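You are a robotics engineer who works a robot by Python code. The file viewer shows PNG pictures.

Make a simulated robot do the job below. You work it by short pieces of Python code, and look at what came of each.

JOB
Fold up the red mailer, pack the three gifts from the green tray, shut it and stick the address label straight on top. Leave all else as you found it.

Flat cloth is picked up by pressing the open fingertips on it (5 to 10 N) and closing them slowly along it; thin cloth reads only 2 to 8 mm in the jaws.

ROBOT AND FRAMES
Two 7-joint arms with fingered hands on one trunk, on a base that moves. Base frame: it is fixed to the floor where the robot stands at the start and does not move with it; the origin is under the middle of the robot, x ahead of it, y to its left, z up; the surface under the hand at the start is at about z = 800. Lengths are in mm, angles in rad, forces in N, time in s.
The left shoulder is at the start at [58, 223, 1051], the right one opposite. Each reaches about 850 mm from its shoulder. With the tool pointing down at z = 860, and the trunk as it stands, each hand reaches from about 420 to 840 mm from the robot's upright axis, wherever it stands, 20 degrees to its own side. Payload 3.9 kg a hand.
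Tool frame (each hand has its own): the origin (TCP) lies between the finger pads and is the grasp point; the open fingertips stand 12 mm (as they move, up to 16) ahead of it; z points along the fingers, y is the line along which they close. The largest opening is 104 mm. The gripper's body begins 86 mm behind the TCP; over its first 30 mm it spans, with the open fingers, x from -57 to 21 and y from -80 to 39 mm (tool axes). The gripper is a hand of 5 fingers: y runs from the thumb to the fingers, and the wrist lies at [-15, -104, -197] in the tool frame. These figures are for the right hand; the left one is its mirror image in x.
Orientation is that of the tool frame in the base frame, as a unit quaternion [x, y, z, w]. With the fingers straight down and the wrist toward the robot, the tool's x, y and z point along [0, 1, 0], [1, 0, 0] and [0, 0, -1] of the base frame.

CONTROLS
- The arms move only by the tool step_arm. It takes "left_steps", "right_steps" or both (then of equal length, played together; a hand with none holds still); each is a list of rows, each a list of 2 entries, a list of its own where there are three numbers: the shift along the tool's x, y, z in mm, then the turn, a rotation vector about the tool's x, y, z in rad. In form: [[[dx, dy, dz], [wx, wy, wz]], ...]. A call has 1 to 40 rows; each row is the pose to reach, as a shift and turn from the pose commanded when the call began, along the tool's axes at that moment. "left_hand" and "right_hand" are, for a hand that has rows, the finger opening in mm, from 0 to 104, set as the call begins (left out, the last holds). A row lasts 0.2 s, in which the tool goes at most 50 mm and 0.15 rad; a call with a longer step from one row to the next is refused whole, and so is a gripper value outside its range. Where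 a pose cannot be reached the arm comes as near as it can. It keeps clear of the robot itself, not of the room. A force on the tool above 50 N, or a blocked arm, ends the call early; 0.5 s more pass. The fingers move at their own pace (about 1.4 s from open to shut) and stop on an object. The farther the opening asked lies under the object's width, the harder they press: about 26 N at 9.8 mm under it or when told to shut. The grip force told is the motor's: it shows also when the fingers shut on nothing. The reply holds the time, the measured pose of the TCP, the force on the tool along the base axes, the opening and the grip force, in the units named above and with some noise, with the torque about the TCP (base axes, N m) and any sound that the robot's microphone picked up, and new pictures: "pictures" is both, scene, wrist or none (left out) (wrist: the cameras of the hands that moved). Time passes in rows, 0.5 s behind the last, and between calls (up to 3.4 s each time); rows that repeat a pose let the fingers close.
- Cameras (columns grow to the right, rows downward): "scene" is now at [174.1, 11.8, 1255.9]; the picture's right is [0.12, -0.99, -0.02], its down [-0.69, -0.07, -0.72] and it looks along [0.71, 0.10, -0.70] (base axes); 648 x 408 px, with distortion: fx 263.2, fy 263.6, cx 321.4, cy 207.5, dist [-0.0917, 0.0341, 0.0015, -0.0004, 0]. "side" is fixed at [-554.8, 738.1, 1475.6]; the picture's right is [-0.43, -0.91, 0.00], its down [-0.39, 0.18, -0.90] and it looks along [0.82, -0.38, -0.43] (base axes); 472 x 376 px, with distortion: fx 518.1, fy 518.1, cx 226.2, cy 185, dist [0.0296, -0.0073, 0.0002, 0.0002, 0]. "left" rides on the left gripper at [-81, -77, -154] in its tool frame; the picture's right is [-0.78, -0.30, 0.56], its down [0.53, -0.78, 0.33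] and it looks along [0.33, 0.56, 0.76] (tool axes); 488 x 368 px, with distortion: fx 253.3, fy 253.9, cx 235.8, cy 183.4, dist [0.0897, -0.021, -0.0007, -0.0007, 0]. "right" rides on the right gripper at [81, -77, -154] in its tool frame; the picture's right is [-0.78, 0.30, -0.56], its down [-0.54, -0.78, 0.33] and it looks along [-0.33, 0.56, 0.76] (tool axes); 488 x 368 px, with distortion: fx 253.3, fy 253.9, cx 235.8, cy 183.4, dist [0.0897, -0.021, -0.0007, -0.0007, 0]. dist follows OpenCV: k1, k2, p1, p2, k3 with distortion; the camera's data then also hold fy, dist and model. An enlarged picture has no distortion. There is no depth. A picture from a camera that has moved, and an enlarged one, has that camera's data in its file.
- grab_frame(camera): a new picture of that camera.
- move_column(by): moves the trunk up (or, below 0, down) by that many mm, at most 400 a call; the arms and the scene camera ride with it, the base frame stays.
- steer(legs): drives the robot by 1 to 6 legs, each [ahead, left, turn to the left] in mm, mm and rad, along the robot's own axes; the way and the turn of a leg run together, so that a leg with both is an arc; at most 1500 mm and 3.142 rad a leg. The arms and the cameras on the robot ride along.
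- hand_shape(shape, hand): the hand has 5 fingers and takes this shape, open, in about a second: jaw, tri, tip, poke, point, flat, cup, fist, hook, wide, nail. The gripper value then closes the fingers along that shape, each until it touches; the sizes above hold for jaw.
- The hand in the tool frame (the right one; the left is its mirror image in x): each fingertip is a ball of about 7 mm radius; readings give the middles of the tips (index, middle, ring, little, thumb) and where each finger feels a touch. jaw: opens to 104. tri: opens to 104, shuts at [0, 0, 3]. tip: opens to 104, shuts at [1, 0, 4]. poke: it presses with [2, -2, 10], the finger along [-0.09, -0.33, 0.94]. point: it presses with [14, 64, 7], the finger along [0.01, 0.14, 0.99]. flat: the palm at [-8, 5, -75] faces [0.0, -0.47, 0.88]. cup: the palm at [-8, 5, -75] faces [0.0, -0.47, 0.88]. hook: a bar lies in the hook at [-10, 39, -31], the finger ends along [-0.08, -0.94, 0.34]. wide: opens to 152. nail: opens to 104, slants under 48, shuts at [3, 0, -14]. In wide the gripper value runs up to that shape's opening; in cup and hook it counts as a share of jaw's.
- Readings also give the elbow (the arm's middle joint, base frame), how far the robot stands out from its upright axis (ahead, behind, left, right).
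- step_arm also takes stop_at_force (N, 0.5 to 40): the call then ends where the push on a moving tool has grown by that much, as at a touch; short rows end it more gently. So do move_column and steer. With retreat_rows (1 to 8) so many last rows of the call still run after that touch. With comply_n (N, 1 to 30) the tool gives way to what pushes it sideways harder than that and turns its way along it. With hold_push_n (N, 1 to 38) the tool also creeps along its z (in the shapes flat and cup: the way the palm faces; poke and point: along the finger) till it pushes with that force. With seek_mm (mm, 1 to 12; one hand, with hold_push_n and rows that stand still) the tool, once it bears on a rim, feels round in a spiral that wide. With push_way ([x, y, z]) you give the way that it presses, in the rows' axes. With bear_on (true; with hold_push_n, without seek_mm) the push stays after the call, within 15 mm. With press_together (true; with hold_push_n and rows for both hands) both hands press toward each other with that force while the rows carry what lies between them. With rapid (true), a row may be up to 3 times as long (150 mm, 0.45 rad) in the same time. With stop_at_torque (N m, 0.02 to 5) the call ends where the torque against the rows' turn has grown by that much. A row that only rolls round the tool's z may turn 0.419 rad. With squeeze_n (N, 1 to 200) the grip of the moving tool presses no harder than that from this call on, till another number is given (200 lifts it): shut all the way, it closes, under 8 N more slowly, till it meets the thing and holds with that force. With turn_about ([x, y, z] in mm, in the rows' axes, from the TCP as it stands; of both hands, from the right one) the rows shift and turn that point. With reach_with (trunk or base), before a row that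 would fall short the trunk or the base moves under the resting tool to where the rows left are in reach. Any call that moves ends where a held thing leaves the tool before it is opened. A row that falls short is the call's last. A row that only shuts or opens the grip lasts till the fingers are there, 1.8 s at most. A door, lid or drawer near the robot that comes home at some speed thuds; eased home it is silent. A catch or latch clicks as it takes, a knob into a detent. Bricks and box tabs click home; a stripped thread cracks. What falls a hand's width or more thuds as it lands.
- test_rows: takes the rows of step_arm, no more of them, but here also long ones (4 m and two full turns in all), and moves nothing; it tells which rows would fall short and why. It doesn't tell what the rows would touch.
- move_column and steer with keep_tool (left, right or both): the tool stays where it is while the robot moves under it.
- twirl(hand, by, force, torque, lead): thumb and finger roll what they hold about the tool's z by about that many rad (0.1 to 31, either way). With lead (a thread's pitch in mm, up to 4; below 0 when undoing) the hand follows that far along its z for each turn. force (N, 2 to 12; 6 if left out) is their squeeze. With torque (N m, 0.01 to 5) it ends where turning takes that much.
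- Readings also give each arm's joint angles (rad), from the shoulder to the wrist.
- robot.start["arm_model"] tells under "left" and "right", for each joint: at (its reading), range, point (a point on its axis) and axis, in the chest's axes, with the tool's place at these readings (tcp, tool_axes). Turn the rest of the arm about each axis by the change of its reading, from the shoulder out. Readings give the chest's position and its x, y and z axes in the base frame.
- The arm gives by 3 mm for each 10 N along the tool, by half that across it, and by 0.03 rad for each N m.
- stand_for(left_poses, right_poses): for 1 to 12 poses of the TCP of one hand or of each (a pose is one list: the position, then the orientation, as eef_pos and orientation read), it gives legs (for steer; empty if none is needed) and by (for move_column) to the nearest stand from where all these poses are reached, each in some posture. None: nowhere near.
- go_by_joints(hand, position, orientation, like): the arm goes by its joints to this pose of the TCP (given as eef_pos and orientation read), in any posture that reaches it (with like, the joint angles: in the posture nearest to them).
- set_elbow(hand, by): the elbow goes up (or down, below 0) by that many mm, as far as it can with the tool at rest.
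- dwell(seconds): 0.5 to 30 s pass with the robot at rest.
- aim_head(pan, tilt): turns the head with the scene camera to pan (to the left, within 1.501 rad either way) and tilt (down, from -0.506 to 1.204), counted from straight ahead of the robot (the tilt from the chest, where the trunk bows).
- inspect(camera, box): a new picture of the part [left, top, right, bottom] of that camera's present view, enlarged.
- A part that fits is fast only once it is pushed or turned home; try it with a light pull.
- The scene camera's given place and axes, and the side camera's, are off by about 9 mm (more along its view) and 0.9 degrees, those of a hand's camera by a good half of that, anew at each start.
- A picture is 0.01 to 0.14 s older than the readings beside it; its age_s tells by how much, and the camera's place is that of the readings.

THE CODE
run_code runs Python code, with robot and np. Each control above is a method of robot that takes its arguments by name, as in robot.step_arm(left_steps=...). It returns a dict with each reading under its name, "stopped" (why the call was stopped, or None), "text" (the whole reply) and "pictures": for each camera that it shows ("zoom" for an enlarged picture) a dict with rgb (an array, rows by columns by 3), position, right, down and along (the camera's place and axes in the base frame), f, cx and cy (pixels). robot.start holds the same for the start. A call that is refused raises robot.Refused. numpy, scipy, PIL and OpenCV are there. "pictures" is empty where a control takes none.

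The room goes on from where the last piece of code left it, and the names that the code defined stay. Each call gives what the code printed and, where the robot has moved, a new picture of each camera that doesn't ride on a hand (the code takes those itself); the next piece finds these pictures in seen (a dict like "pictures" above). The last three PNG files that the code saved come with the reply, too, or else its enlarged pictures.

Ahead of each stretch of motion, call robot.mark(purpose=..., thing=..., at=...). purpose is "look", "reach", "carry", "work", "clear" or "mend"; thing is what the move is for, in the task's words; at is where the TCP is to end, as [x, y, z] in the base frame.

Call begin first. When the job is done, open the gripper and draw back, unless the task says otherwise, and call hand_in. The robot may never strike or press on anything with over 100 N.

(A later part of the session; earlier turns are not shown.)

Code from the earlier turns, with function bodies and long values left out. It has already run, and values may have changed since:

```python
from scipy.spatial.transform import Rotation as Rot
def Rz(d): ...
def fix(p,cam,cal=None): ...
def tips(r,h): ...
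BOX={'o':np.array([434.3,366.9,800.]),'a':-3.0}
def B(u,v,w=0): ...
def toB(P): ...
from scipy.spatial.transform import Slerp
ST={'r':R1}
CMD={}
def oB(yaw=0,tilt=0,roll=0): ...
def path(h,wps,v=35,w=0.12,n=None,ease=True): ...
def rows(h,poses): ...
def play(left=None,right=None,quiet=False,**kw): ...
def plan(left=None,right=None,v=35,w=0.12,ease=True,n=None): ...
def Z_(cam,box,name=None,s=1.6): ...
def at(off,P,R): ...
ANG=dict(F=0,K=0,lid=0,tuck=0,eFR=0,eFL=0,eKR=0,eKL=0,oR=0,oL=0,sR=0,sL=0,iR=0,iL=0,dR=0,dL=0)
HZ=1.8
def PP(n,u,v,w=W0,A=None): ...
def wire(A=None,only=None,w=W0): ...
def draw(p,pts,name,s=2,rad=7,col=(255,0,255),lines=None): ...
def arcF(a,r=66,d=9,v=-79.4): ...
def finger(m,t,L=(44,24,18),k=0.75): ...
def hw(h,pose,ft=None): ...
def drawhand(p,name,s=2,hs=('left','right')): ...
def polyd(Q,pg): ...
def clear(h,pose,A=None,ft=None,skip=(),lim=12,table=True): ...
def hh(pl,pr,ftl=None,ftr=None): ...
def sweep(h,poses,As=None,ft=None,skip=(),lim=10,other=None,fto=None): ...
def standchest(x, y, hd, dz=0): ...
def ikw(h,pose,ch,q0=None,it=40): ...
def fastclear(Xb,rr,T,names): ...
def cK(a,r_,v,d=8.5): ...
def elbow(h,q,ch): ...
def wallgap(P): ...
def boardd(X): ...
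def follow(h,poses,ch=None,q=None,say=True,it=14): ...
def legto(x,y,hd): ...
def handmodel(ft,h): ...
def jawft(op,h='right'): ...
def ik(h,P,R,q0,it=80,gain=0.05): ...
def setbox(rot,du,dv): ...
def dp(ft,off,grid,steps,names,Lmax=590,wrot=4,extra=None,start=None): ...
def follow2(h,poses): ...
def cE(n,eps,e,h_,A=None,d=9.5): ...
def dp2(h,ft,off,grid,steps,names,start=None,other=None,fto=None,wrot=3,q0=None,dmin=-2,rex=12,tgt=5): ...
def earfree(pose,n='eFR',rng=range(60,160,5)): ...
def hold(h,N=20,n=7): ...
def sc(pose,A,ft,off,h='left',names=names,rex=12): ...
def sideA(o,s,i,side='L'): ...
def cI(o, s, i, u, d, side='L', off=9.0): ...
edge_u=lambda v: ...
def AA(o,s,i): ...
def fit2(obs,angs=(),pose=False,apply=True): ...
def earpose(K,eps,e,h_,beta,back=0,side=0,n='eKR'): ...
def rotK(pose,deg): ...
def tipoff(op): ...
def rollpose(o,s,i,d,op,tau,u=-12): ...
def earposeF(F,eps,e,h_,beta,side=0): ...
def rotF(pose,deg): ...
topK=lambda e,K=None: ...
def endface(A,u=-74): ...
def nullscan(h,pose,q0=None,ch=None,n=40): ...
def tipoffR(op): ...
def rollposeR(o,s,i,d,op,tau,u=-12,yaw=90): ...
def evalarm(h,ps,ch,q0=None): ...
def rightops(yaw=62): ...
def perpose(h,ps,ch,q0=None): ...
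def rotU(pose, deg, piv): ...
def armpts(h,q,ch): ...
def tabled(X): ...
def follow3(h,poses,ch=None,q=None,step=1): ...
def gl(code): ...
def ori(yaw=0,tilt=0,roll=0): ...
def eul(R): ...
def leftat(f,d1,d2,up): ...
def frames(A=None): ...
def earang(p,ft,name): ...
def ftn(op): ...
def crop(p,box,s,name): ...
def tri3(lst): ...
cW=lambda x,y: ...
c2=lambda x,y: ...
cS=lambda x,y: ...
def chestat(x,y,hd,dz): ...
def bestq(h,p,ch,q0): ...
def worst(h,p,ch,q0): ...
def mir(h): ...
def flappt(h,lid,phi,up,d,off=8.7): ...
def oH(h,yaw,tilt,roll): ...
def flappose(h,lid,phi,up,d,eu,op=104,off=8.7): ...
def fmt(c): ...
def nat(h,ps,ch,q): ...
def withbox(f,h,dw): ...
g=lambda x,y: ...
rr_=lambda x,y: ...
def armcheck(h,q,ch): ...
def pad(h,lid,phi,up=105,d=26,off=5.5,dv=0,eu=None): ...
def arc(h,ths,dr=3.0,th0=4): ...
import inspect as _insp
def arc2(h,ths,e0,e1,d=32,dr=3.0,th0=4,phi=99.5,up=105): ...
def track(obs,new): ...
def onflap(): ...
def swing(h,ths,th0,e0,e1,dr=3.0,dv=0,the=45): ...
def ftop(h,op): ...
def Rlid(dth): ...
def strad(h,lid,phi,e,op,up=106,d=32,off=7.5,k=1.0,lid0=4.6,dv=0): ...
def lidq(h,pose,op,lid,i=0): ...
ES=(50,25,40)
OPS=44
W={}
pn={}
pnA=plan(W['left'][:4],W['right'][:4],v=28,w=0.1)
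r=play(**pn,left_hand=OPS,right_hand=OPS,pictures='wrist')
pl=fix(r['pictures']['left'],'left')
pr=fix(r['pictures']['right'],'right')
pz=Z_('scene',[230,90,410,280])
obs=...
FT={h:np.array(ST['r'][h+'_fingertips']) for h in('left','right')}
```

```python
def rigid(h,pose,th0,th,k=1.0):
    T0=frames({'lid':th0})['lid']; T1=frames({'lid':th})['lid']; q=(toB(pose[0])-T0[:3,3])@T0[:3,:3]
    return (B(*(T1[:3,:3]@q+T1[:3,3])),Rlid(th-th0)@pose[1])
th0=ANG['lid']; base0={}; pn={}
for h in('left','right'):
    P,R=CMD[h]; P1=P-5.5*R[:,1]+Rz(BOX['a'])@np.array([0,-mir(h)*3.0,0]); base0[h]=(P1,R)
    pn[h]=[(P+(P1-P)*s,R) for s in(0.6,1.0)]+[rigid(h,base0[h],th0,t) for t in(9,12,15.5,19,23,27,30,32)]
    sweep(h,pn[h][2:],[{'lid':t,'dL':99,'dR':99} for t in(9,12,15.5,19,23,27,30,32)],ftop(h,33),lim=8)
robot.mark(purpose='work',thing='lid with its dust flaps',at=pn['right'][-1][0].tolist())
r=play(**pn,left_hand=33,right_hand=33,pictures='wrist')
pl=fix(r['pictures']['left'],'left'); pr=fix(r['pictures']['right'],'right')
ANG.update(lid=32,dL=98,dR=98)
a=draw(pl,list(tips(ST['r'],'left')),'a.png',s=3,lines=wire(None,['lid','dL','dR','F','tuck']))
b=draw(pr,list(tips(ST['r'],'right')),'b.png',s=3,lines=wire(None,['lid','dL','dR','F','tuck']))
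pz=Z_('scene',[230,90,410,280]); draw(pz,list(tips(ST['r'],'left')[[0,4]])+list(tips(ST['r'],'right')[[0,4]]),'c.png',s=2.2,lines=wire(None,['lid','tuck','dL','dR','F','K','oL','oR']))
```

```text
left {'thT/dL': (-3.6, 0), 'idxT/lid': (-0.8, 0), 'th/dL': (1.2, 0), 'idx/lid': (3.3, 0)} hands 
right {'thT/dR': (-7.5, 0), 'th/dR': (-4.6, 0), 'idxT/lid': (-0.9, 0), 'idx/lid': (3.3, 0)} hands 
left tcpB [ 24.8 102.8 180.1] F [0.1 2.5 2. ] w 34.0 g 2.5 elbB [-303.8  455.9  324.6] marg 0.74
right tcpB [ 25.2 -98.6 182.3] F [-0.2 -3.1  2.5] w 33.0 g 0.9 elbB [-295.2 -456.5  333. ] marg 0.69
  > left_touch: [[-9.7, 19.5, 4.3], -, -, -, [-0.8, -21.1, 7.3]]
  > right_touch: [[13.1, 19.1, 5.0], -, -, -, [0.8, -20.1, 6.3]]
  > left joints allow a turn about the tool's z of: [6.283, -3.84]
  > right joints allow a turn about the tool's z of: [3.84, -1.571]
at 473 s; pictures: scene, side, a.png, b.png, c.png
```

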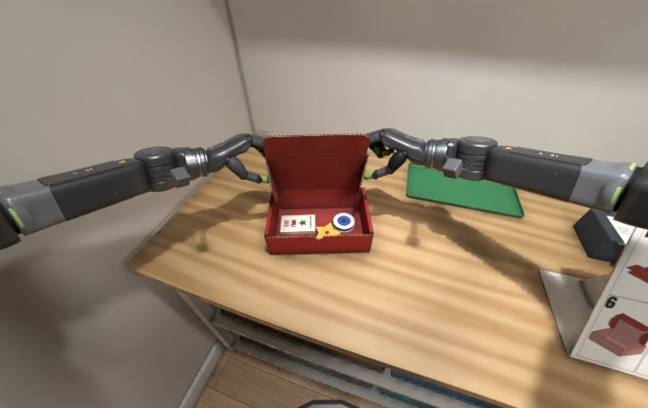

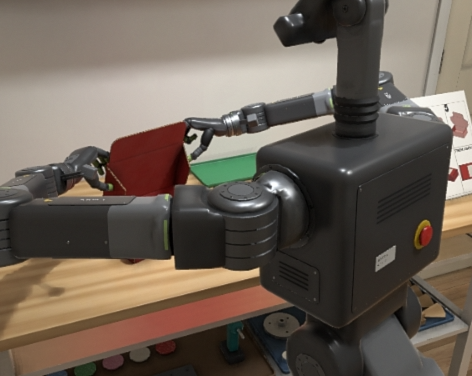

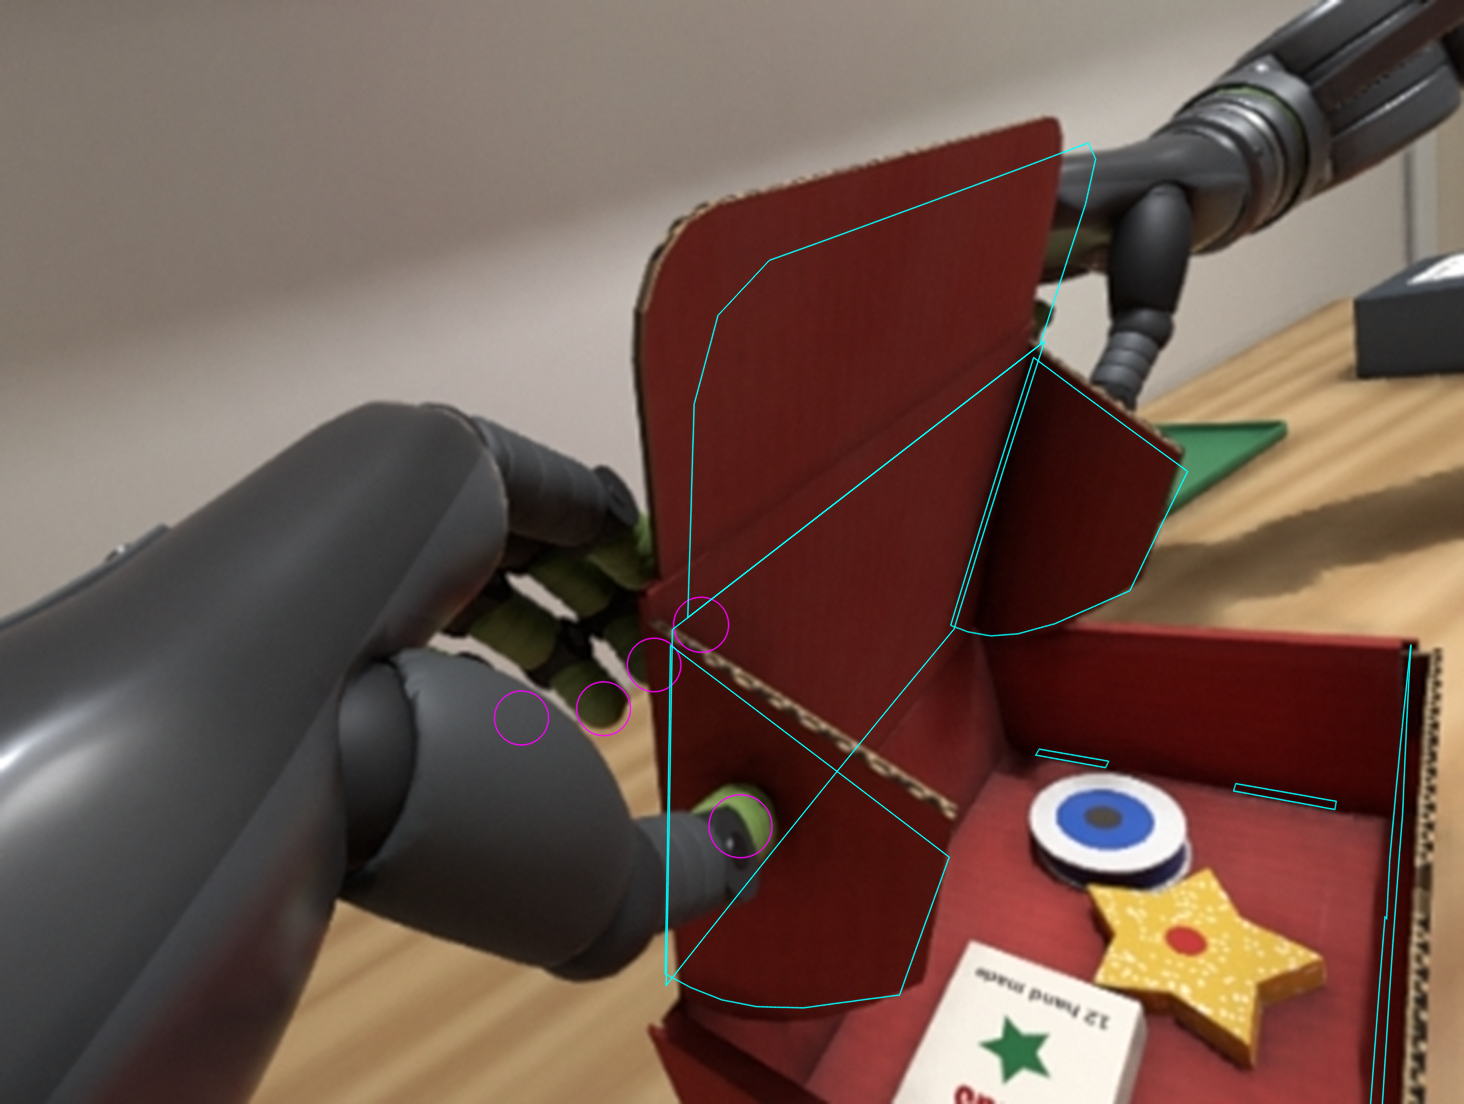

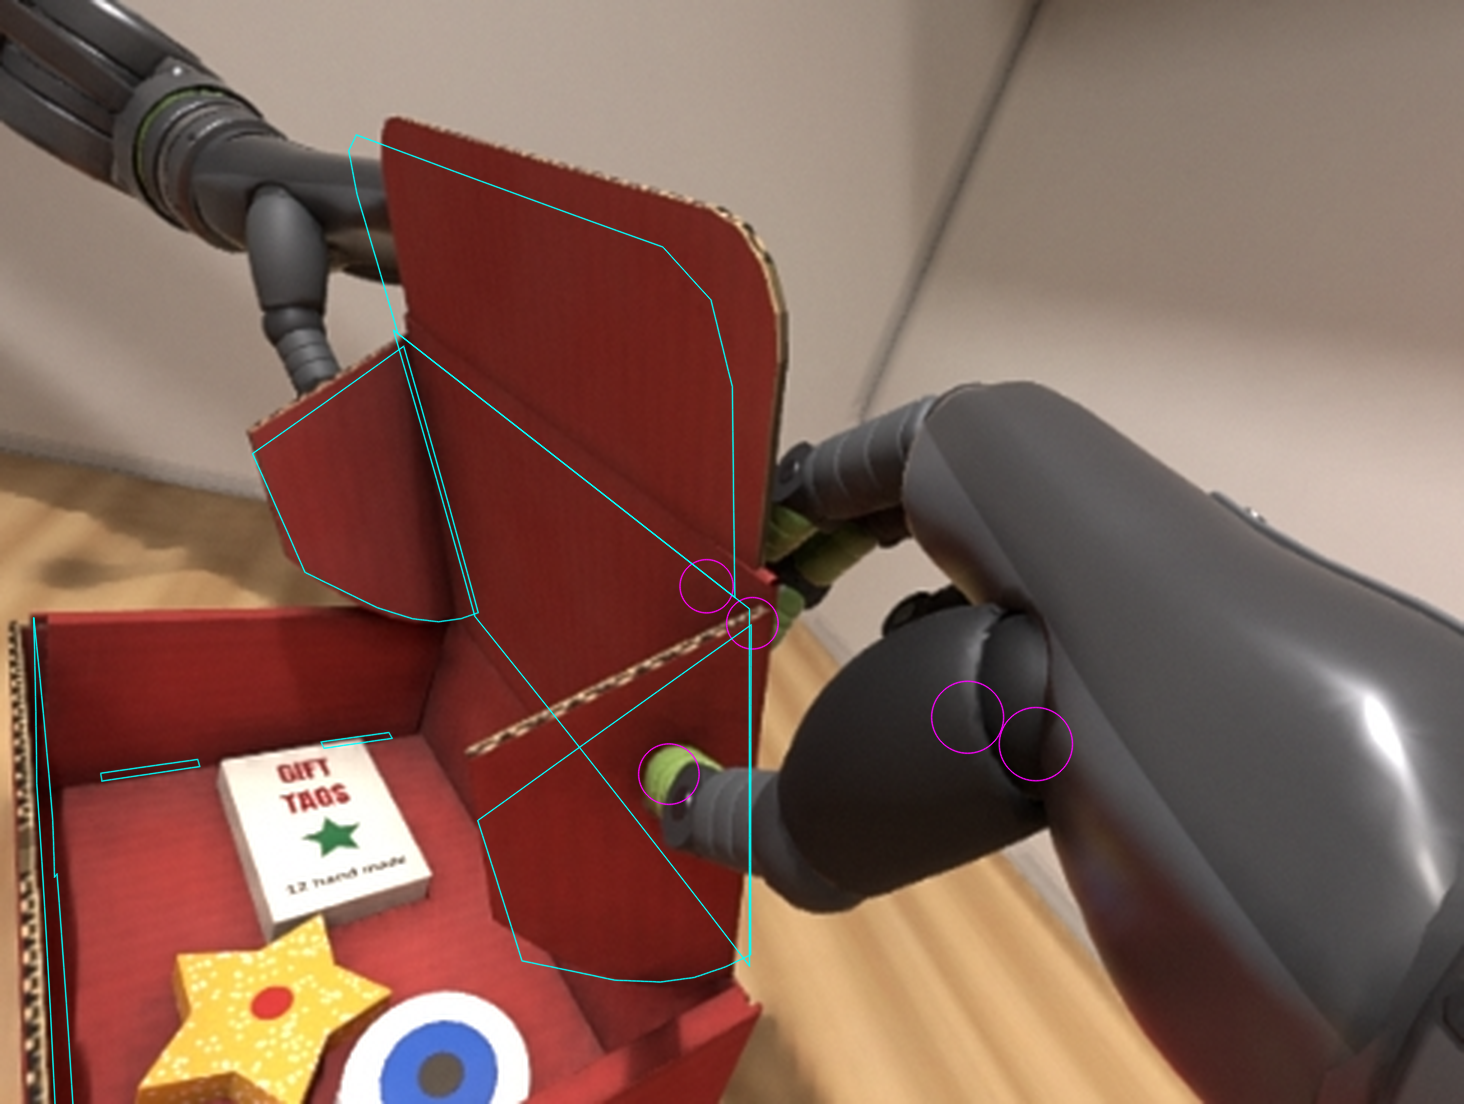

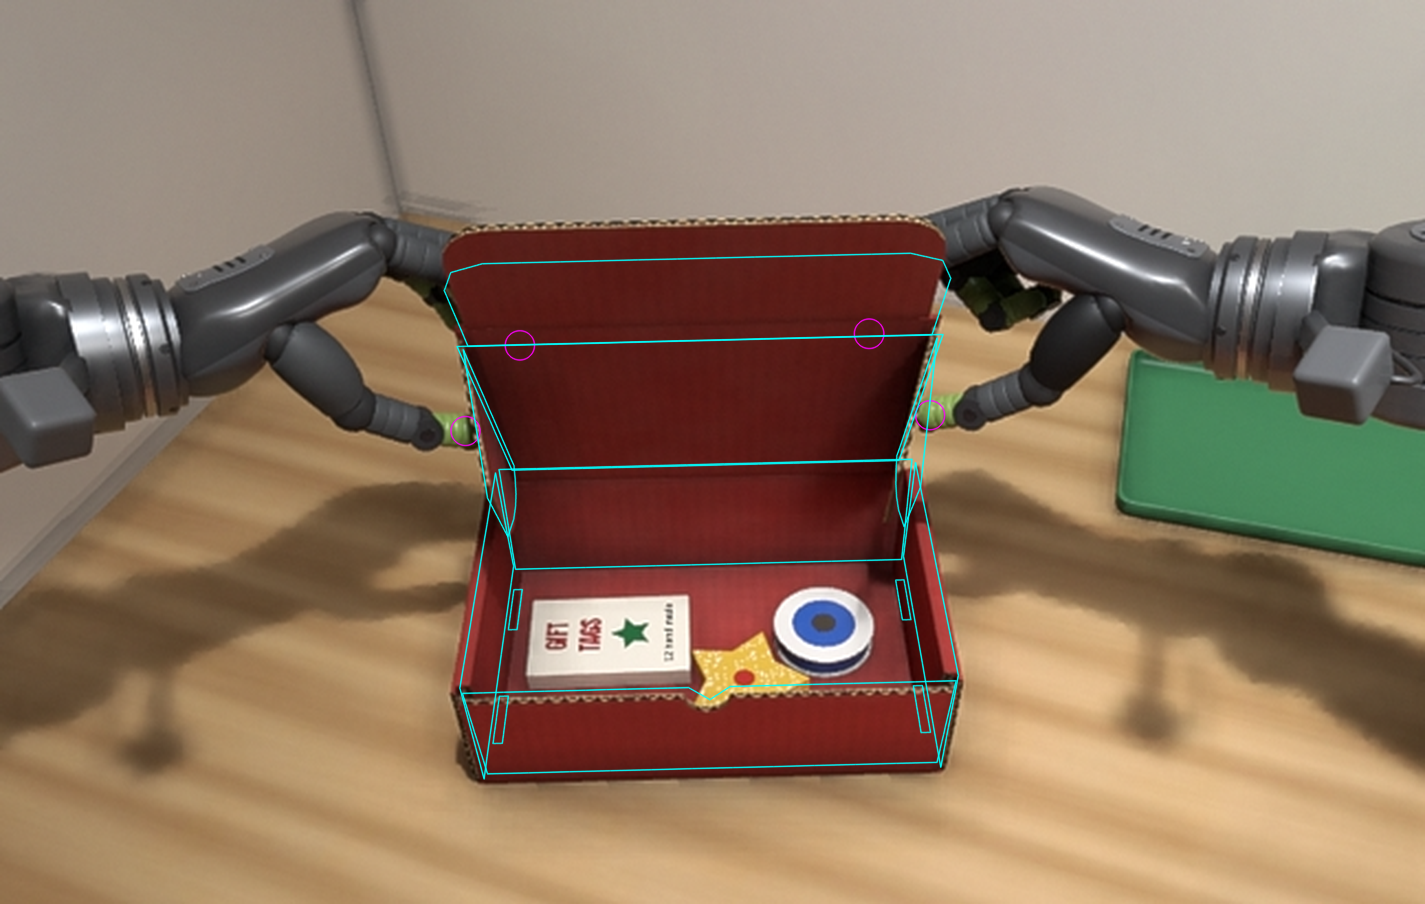

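```python
obs=[(pl,(955,812),3,'dL',(272,176,1.8)),(pl,(922,983),3,'dL',(217,176,1.8)),(pl,(1184,452),3,'dR',(272,-176,1.8)),(pl,(1139,580),3,'dR',(217,-176,1.8)),(pl,(1033,325),3,'lid',(301,-110.7)),(pl,(643,598),3,'lid',(301,110.7)),
(pr,(470,752),3,'dR',(272,-176,1.8)),(pr,(494,917),3,'dR',(217,-176,1.8)),(pr,(250,432),3,'dL',(272,176,1.8)),(pr,(287,555),3,'dL',(217,176,1.8)),(pr,(405,315),3,'lid',(301,110.7)),(pr,(773,580),3,'lid',(301,-110.7)),
(pl,(1003,762),3,'base',(73.5,-113)),(pr,(421,735),3,'base',(73.5,113)),(pl,(1384,820),3,'base',(-73.5,-113)),(pr,(62,787),3,'base',(-73.5,113)),
(pz,(708,708),2.2,'F',(-141,0,1.8)),(pz,(695,221),2.2,'tuck',(370,0,1.8))]
fit2(obs,('lid','dL','dR','K'),True)
def where():
  for h in ('left','right'):
    n='dL' if h=='left' else 'dR'; t=toB(tips(ST['r'],h))
    T_=frames()[n]; q=(t-T_[:3,3])@T_[:3,:3]; print(h,'thumb up,d,off',np.round([q[4,0]-151.5,abs(q[4,1])-110.7,HZ-q[4,2]],1),t[4])
    T_=frames()['lid']; q=(t-T_[:3,3])@T_[:3,:3]; print('  index up,in,off',np.round([q[0,0]-151.5,110.7-abs(q[0,1]),HZ-q[0,2]],1),t[0])
where(); print(ST['r']['left_fingertips'],ST['r']['right_fingertips'])
draw(pz,[],'c.png',s=2.2,lines=wire(None,['lid','tuck','dL','dR','F','K','oL','oR']));
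```

```text
box [557.2 406.9 800. ] 16.90 {'lid': 17.8, 'dL': 100.8, 'dR': 105.2, 'K': 93.6} res [1.4 1.8 1.6 0.9 0.4 1.9 0.2 0.3 2.4 0.9 1.3 2.  7.6 2.9 2.3 5.1 4.  1.4]
left thumb up,d,off [101.6  24.7   7.7] [ 10.8 113.6 161.9]
  index up,in,off [124.   25.4   7.3] [ 33.4  85.3 194.8]
right thumb up,d,off [104.5  24.3   5.7] [  10.5 -109.8  164.9]
  index up,in,off [127.4  30.3   6.9] [ 31.8 -80.4 197.8]
[[-5.8, 23.5, 2.8], [11.3, 21.6, 3.5], [27.3, 16.7, -0.3], [43.8, 20.6, -12.4], [1.6, -24.9, 3.0]] [[8.4, 23.9, 3.2], [-8.7, 23.1, 4.2], [-24.9, -7.0, -57.6], [-35.5, -8.0, -64.5], [0.2, -24.4, 3.2]]
at 473 s; pictures: c.png
```

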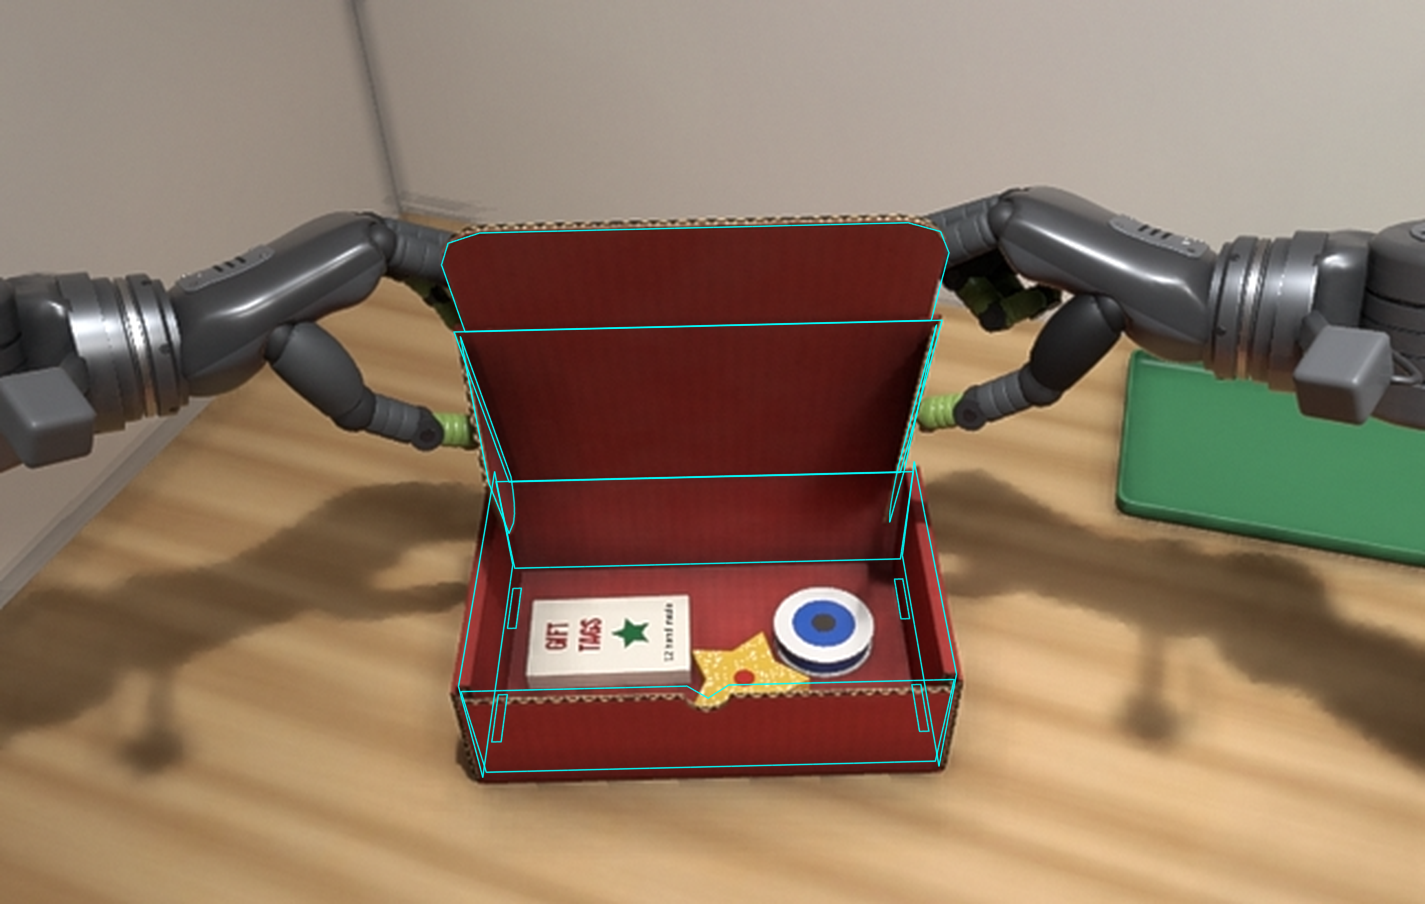

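```python
ANG['K']=92.0; ANG['lid']=19.8
th0=ANG['lid']; ths=np.array([22,25.5,30,35,40,45,50,54.5,58,60]); pn={}
for h in('left','right'):
    o=[]
    for t in ths:
        P,R=rigid(h,CMD[h],th0,t); s=(t-th0)/(60-th0)
        o.append((P+Rz(BOX['a'])@np.array([0,mir(h)*1.5*min(1,2*s),0]),Rlid(-3*s)@R))
    pn[h]=o
    sweep(h,o,[{'lid':t,'dL':99,'dR':101} for t in ths],np.array(ST['r'][h+'_fingertips']),lim=8); follow3(h,o,step=2)
robot.mark(purpose='work',thing='lid with its dust flaps',at=pn['right'][-1][0].tolist())
r=play(**pn,pictures='wrist')
pl=fix(r['pictures']['left'],'left'); pr=fix(r['pictures']['right'],'right')
ANG.update(lid=60,dL=98,dR=100)
a=draw(pl,list(tips(ST['r'],'left')),'a.png',s=3,lines=wire(None,['lid','dL','dR','F','tuck']))
b=draw(pr,list(tips(ST['r'],'right')),'b.png',s=3,lines=wire(None,['lid','dL','dR','F','tuck']))
pz=Z_('scene',[230,110,410,290]); draw(pz,list(tips(ST['r'],'left')[[0,4]])+list(tips(ST['r'],'right')[[0,4]]),'c.png',s=2.2,lines=wire(None,['lid','tuck','dL','dR','F','K','oL','oR']))
```

```text
left {'idxT/lid': (-3.3, 0), 'thT/dL': (-1.5, 0), 'idx/lid': (0.6, 0), 'th/dL': (3.4, 0), 'midT/lid': (5.6, 9)} hands 
left 0.78/61/190 0.92/56/171 0.87/56/143 0.84/61/111 0.85/69/85 elbow [ 59.9 748.1 994.3]
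right {'thT/dR': (-6.2, 0), 'idxT/lid': (-3.2, 0), 'th/dR': (-1.4, 0), 'idx/lid': (0.9, 0), 'midT/lid': (6.7, 9)} hands 
right 0.72/63/192 0.86/56/173 0.88/47/146 0.85/40/115 0.86/36/89 elbow [ 343.3 -156.   994.8]
left tcpB [-30.6 103.1 123.1] F [-0.2  2.6  1.1] w 33.1 g 1.0 elbB [-379.   472.1  197.7] marg 0.85
right tcpB [-30.7 -99.6 125.4] F [-1.5 -1.5  0.9] w 31.4 g 1.4 elbB [-370.7 -480.1  195.4] marg 0.84
  > left_touch: [[-8.6, 18.2, 4.9], -, -, -, [-1.7, -21.1, 6.8]]
  > right_touch: [[12.6, 17.7, 4.9], -, -, -, [2.6, -20.5, 6.4]]
  > left joints allow a turn about the tool's z of: [4.189, -1.745]
  > right joints allow a turn about the tool's z of: [1.745, -4.189]
at 476 s; pictures: scene, side, a.png, b.png, c.png
```

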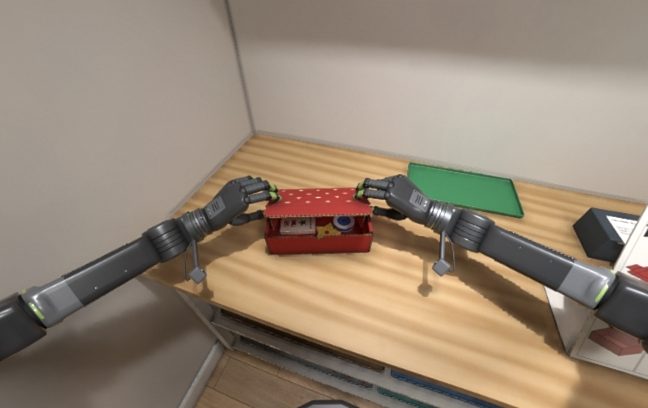

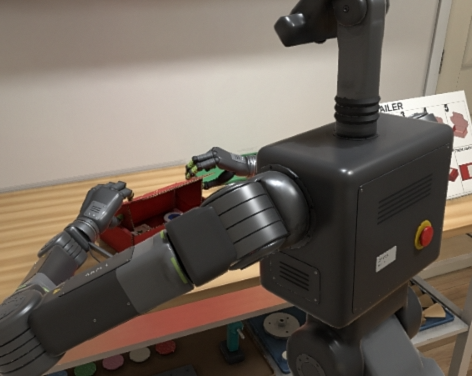

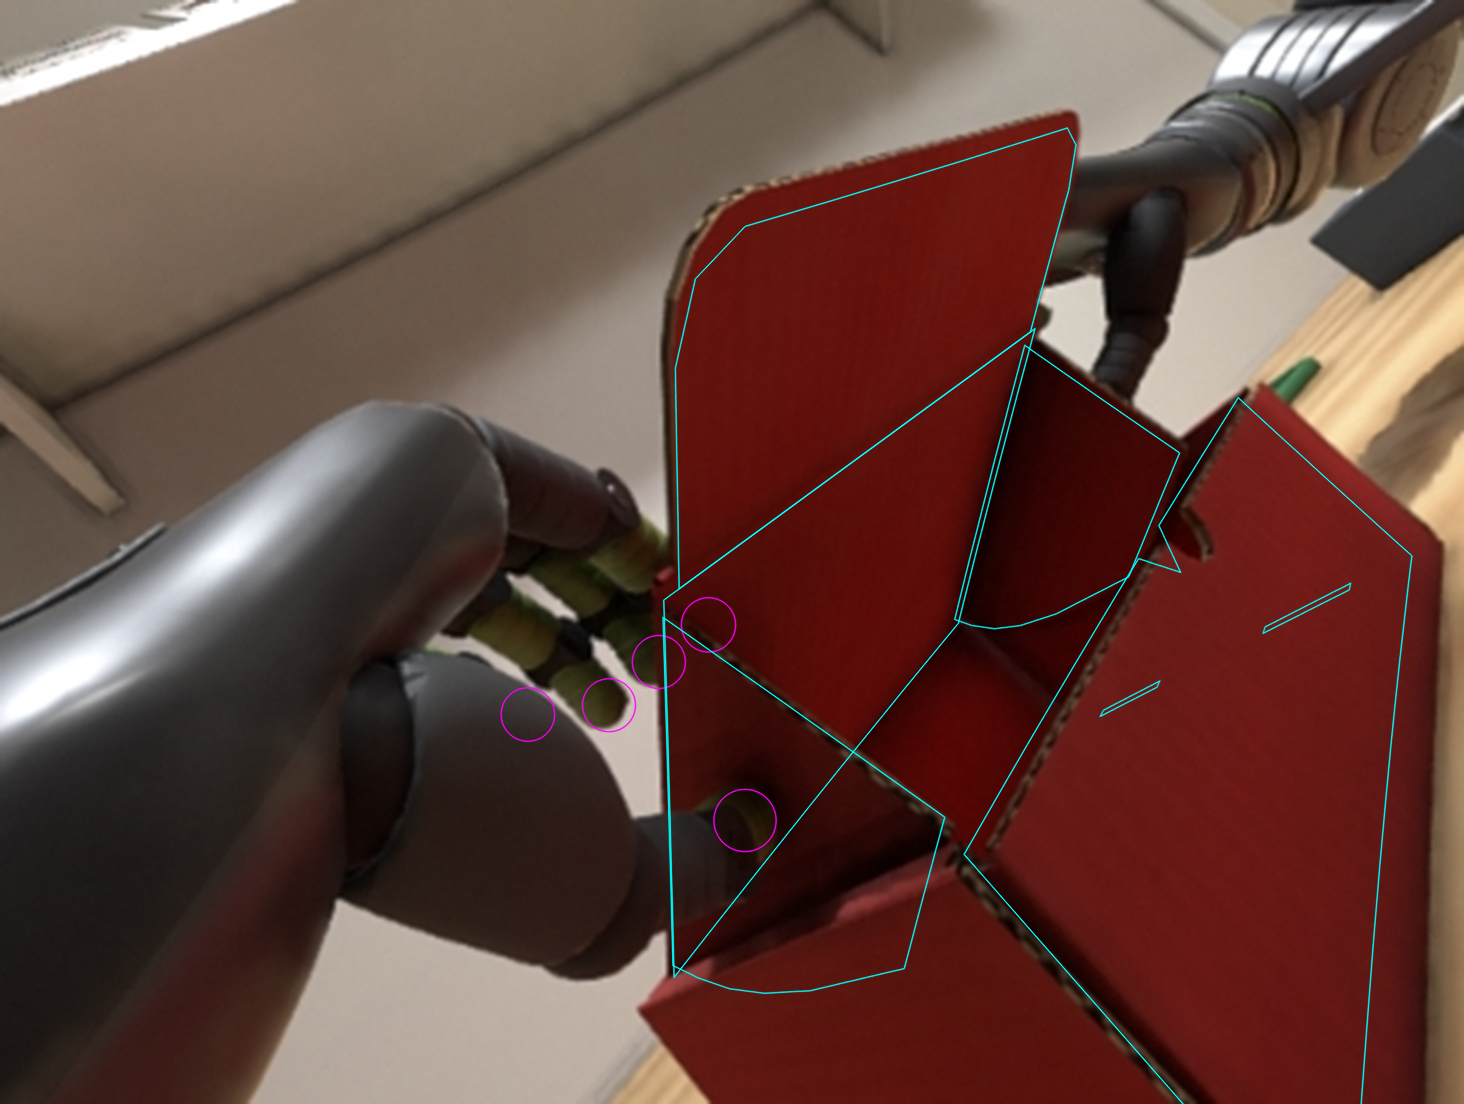

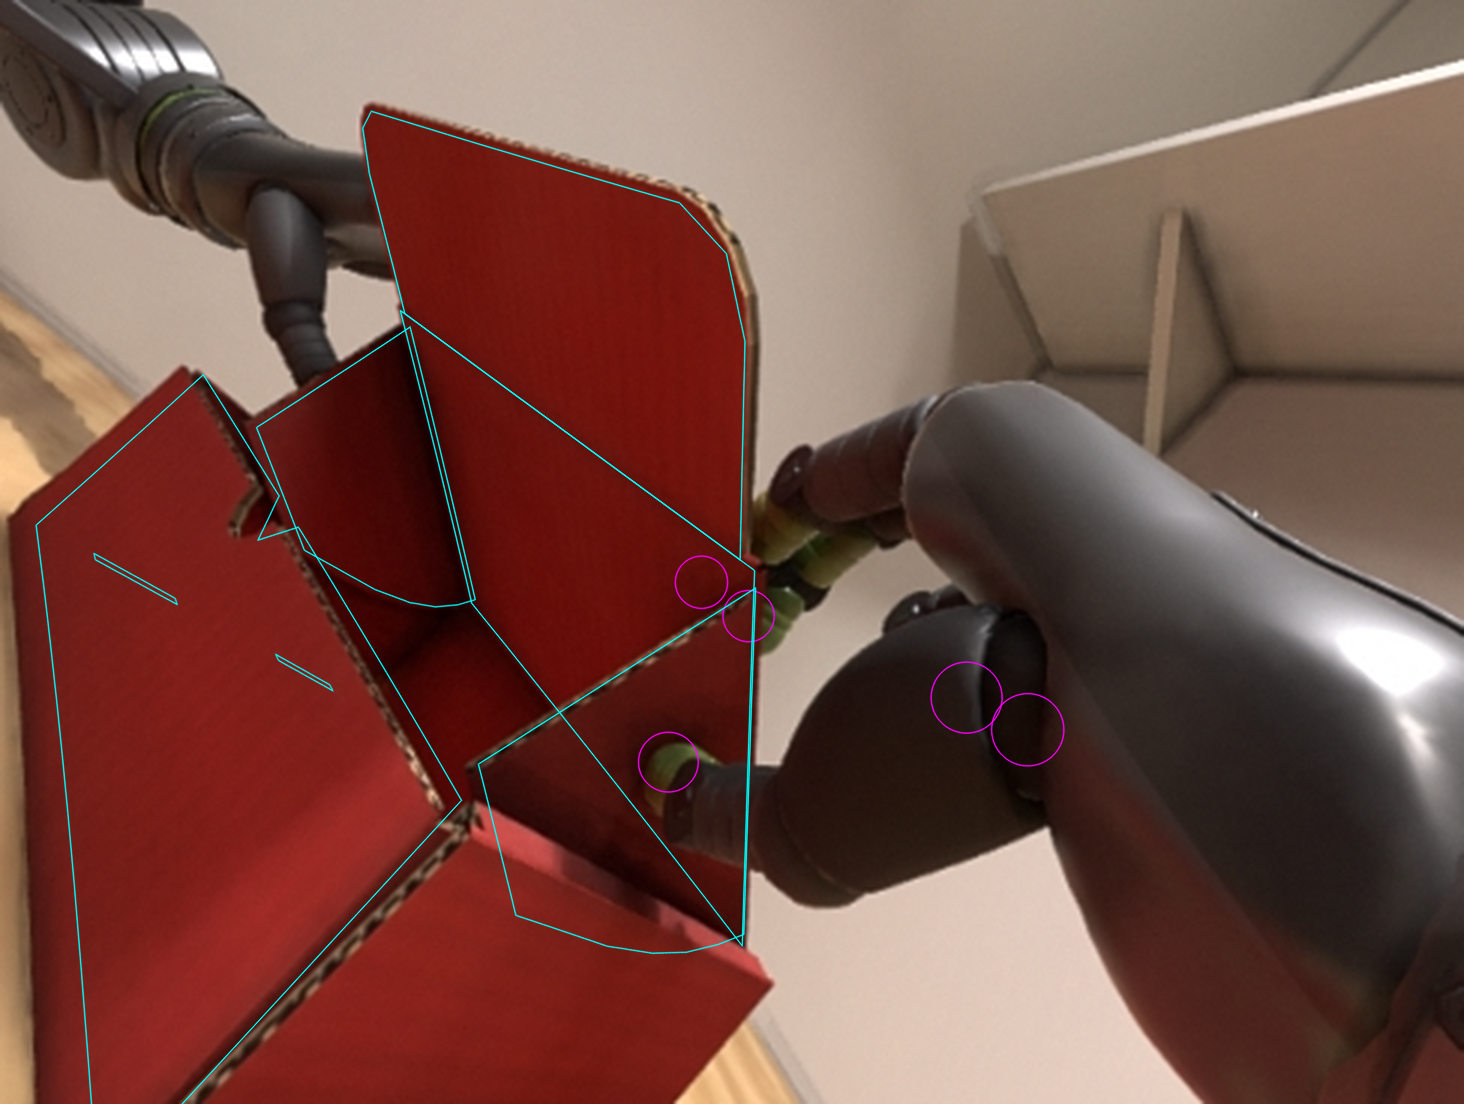

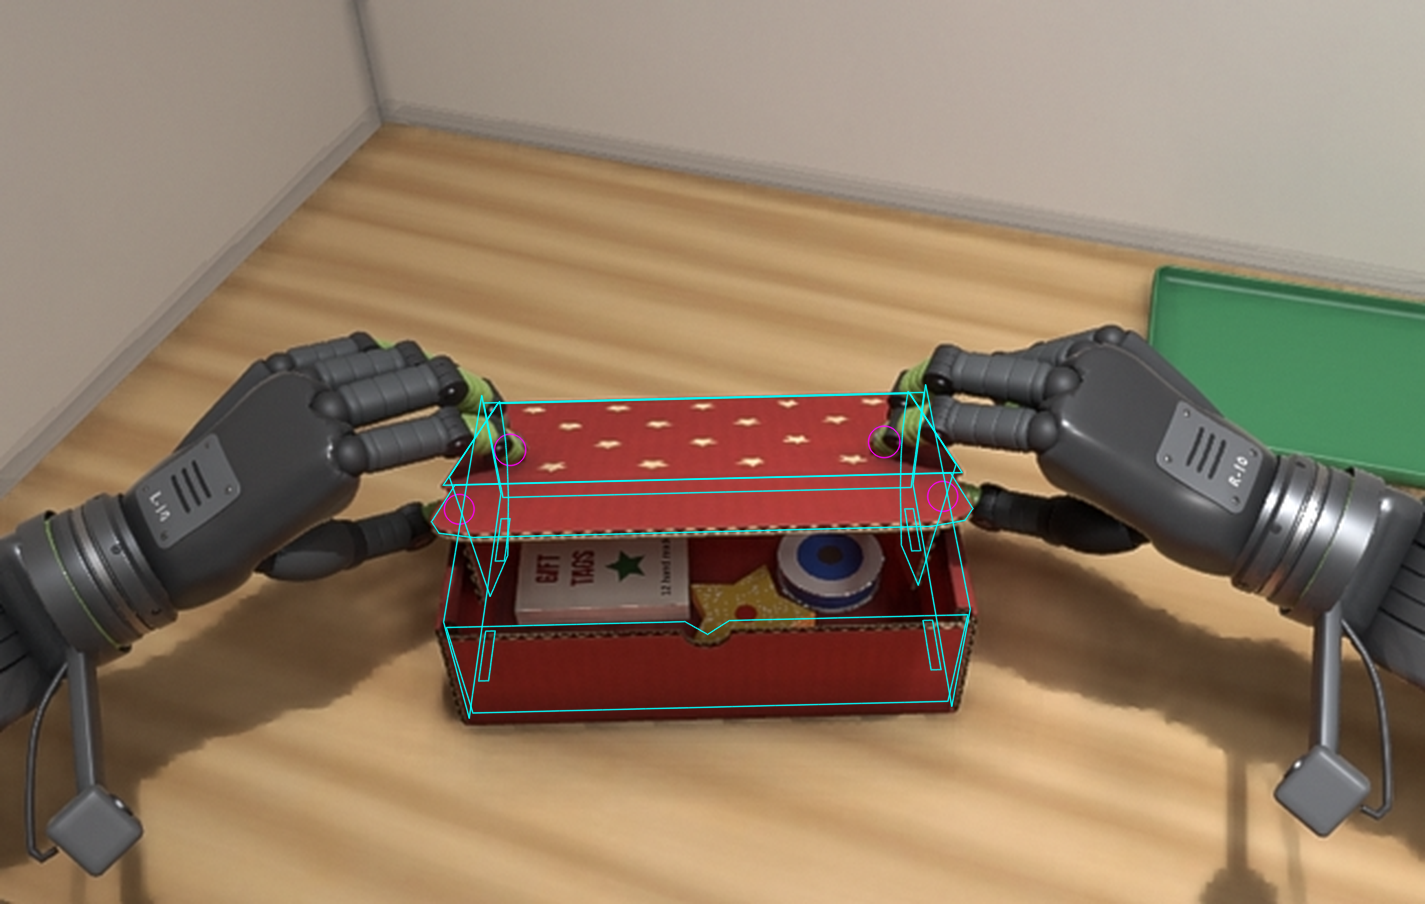

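```python
obs=[(pl,(1182,440),3,'dR',(272,-176,1.8)),(pl,(1035,325),3,'lid',(301,-110.7)),(pl,(660,575),3,'lid',(301,110.7,1.8)),(pl,(958,836),3,'dL',(272,176,1.8)),
(pr,(468,768),3,'dR',(272,-176,1.8)),(pr,(253,418),3,'dL',(272,176,1.8)),(pr,(400,308),3,'lid',(301,110.7)),(pr,(763,562),3,'lid',(301,-110.7,1.8)),
(pl,(1208,552),3,'F',(-141,0,1.8)),(pr,(236,528),3,'F',(-141,0,1.8)),(pz,(708,644),2.2,'F',(-141,0,1.8)),
(pl,(1246,398),3,'F',(-151.7,-118,1.8)),(pl,(990,850),3,'F',(-151.7,118,1.8)),(pr,(440,806),3,'F',(-151.7,-118,1.8)),(pr,(197,378),3,'F',(-151.7,118,1.8)),
(pl,(1443,545),3,'base',(-79,-122,1)),(pr,(12,520),3,'base',(-79,122,1)),(pz,(470,724),2.2,'base',(-79,122,1)),(pz,(957,712),2.2,'base',(-79,-122,1))]
fit2(obs,('lid','dL','dR','K','F'),True); where()
print('hinge',toB(PP('lid',151.5,0,1.8)),'crease',toB(PP('lid',301,0,1.8)),'Ftop',toB(PP('F',-151.7,0,1.8)))
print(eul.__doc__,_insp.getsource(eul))
for e in[(90,45,0),(85,50,0),(80,50,0),(90,52,0)]:
    R=oH('left',*e); f=ftop('left',62); p=at(f[1],B(-10,121.5,85),R)
    print(e,[toB(p[0]+R@x).round(0).tolist() for x in f])
    sweep('left',[p]*4,[{'lid':t,'dL':92} for t in(50,65,80,90)],f,lim=7); follow3('left',path('left',[p],n=4))
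```

```text
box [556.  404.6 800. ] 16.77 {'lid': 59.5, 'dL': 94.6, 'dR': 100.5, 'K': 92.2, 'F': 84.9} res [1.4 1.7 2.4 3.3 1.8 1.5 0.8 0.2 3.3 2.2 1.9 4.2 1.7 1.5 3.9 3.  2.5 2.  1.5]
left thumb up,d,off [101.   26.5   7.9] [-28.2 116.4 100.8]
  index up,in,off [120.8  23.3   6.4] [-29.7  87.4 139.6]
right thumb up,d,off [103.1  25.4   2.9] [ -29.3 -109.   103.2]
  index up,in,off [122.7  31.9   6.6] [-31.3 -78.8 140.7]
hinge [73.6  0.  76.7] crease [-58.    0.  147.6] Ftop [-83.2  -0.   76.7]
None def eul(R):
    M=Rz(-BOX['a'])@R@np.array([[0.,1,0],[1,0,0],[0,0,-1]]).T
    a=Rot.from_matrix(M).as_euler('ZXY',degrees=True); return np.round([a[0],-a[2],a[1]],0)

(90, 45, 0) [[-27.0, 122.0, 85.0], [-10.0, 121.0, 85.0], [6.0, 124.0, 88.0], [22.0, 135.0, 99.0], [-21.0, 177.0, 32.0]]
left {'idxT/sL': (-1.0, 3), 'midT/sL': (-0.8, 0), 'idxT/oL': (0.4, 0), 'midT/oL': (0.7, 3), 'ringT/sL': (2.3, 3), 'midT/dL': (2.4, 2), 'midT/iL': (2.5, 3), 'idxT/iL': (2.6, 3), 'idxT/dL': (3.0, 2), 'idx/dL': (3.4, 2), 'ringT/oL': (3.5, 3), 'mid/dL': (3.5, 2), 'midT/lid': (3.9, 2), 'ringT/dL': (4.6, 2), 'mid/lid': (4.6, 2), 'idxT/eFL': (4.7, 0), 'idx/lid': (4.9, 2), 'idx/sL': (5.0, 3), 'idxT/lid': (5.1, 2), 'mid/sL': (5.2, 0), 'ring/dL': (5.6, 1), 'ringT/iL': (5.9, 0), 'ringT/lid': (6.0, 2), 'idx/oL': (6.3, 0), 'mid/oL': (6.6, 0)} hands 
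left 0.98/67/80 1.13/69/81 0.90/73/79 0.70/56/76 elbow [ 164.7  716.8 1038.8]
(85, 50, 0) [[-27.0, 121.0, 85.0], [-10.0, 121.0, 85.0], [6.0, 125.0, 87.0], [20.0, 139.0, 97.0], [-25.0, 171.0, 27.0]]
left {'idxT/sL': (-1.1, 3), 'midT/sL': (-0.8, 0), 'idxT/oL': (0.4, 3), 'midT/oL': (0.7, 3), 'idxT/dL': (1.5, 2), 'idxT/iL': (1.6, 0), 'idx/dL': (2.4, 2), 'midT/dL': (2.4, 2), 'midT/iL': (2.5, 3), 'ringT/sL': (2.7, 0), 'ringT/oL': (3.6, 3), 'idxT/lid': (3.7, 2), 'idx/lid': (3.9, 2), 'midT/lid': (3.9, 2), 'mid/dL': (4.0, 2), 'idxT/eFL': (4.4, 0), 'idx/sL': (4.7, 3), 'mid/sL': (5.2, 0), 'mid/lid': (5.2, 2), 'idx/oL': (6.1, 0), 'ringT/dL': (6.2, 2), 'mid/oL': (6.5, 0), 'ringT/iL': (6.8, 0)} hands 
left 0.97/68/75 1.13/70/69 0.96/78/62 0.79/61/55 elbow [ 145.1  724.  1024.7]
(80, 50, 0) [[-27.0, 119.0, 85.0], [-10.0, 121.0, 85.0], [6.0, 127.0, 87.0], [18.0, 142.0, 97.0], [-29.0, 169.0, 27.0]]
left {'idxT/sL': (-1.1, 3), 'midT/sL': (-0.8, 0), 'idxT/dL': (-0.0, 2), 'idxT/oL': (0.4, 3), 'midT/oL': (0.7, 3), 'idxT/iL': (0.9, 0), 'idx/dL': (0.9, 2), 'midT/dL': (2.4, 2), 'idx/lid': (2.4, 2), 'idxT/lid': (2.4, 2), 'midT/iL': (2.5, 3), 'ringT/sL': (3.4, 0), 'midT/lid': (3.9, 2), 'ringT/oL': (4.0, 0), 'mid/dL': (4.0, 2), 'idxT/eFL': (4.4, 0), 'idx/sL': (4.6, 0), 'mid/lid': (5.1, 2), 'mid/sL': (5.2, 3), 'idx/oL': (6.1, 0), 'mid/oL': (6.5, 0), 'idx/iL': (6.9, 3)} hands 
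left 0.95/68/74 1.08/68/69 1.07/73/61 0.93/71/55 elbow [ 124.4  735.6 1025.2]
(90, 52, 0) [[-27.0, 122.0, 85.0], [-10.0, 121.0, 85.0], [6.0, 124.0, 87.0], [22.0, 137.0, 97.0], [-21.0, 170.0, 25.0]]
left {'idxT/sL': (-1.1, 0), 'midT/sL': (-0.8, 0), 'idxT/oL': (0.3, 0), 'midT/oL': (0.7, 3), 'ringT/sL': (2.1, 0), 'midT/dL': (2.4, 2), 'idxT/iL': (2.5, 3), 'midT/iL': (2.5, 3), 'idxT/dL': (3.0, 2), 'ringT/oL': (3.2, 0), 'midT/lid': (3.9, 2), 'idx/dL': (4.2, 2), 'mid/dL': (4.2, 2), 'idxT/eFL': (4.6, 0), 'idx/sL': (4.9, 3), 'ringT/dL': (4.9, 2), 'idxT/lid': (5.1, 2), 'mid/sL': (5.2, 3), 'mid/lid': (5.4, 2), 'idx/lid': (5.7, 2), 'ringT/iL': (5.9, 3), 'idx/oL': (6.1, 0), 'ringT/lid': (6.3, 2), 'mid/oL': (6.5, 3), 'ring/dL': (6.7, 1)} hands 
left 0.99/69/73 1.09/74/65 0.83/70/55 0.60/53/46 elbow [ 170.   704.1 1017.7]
at 476 s; pictures: none, as the robot has not moved
```

```python
def AA(th,dirn,K): return {'K':K,'lid':th-(K-90),'tuck':dirn-th,'dL':92,'dR':92}
def tk(th,dirn,K,e,d=48,off=7.0,v=0,op=104):
    return at(ftop('right',op)[4],PP('tuck',301+d,v,HZ-off,AA(th,dirn,K)),oB(*e))
for yaw,roll in[(0,0),(20,0),(35,10),(20,15)]:
    S=[(55,55,92,20),(70,70,92,15),(89,89,92,12),(89,120,92,18),(88,145,92,26),(87,162,92,31),(75,160,89,26),(61,160,85,22),(60,166,85,22),(69,167,85,22)]
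    P_=[tk(a,b,K,(yaw,t,roll)) for a,b,K,t in S]; print('==',yaw,roll)
    sweep('right',P_,[AA(*s[:3]) for s in S],ftop('right',104),lim=9,other=at(ftop('left',62)[1],B(-10,120.5,85),oH('left',90,47,0)),fto=ftop('left',62))
    follow3('right',path('right',[P_[0]],n=5)+P_[1:])
print([toB(p+R@ftop('right',104)[4]).round(0).tolist() for p,R in P_])
```

```text
== 0 0
right {'thT/tuck': (-2.0, 6), 'thT/F': (-0.3, 6), 'th/tuck': (0.8, 0), 'th/F': (4.0, 6), 'ring/lid': (6.7, 9)} hands (98, 'midT', 'idxT', 3)
right 0.65/47/111 0.47/31/81 0.40/37/70 0.45/100/87 0.19/151/133 0.21/129/138 0.29/113/112 0.34/104/99 0.39/98/92 0.43/96/89 0.41/104/107 0.41/115/128 0.42/116/130 0.43/111/118 elbow [406.1  40.3 990.1]
== 20 0
right {'thT/tuck': (-2.0, 9), 'thT/F': (-0.3, 6), 'th/tuck': (0.9, 0), 'th/F': (3.3, 6), 'ring/lid': (7.7, 5), 'idxT/lid': (8.9, 4)} hands (61, 'midT', 'idxT', 3)
right 0.69/46/121 0.53/38/133 0.46/27/144 0.50/56/164 0.58/101/188 0.55/96/166 0.57/86/134 0.54/74/115 0.52/62/99 0.54/57/91 0.56/68/116 0.63/82/144 0.66/83/145 0.64/78/132 elbow [ 411.7    2.8 1004.8]
== 35 10
right {'thT/tuck': (-2.0, 6), 'thT/F': (-0.3, 6), 'th/tuck': (0.6, 9), 'th/F': (1.8, 6), 'ring/lid': (2.8, 5), 'midT/lid': (6.9, 4)} hands (40, 'idx', 'idxT', 2)
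right 0.73/45/121 0.61/47/170 0.55/51/220 0.58/69/261 0.65/98/291 0.61/90/274 0.62/79/215 0.58/61/179 0.57/45/148 0.59/37/131 0.61/53/175 0.69/75/216 0.72/77/217 0.70/70/195 elbow [ 430.9  -33.4 1097.6]
== 20 15
right {'thT/tuck': (-2.0, 9), 'ring/lid': (-0.7, 5), 'thT/F': (-0.3, 6), 'th/tuck': (0.9, 9), 'th/F': (2.2, 6), 'lit/lid': (5.4, 5), 'midT/lid': (5.5, 4)} hands (68, 'mid', 'idxT', 2)
right 0.71/45/117 0.57/40/136 0.50/28/147 0.51/39/164 0.58/69/183 0.55/61/163 0.56/53/133 0.53/44/110 0.52/38/89 0.54/37/77 0.56/42/107 0.63/54/138 0.65/55/139 0.64/51/126 elbow [403.8 -31.4 998.6]
[[-84.0, 0.0, 196.0], [-109.0, -0.0, 151.0], [-123.0, -0.0, 87.0], [-121.0, 0.0, 61.0], [-109.0, -0.0, 47.0], [-97.0, 0.0, 41.0], [-90.0, 0.0, 73.0], [-71.0, 0.0, 106.0], [-65.0, -0.0, 106.0], [-74.0, -0.0, 85.0]]
at 476 s; pictures: none, as the robot has not moved
```

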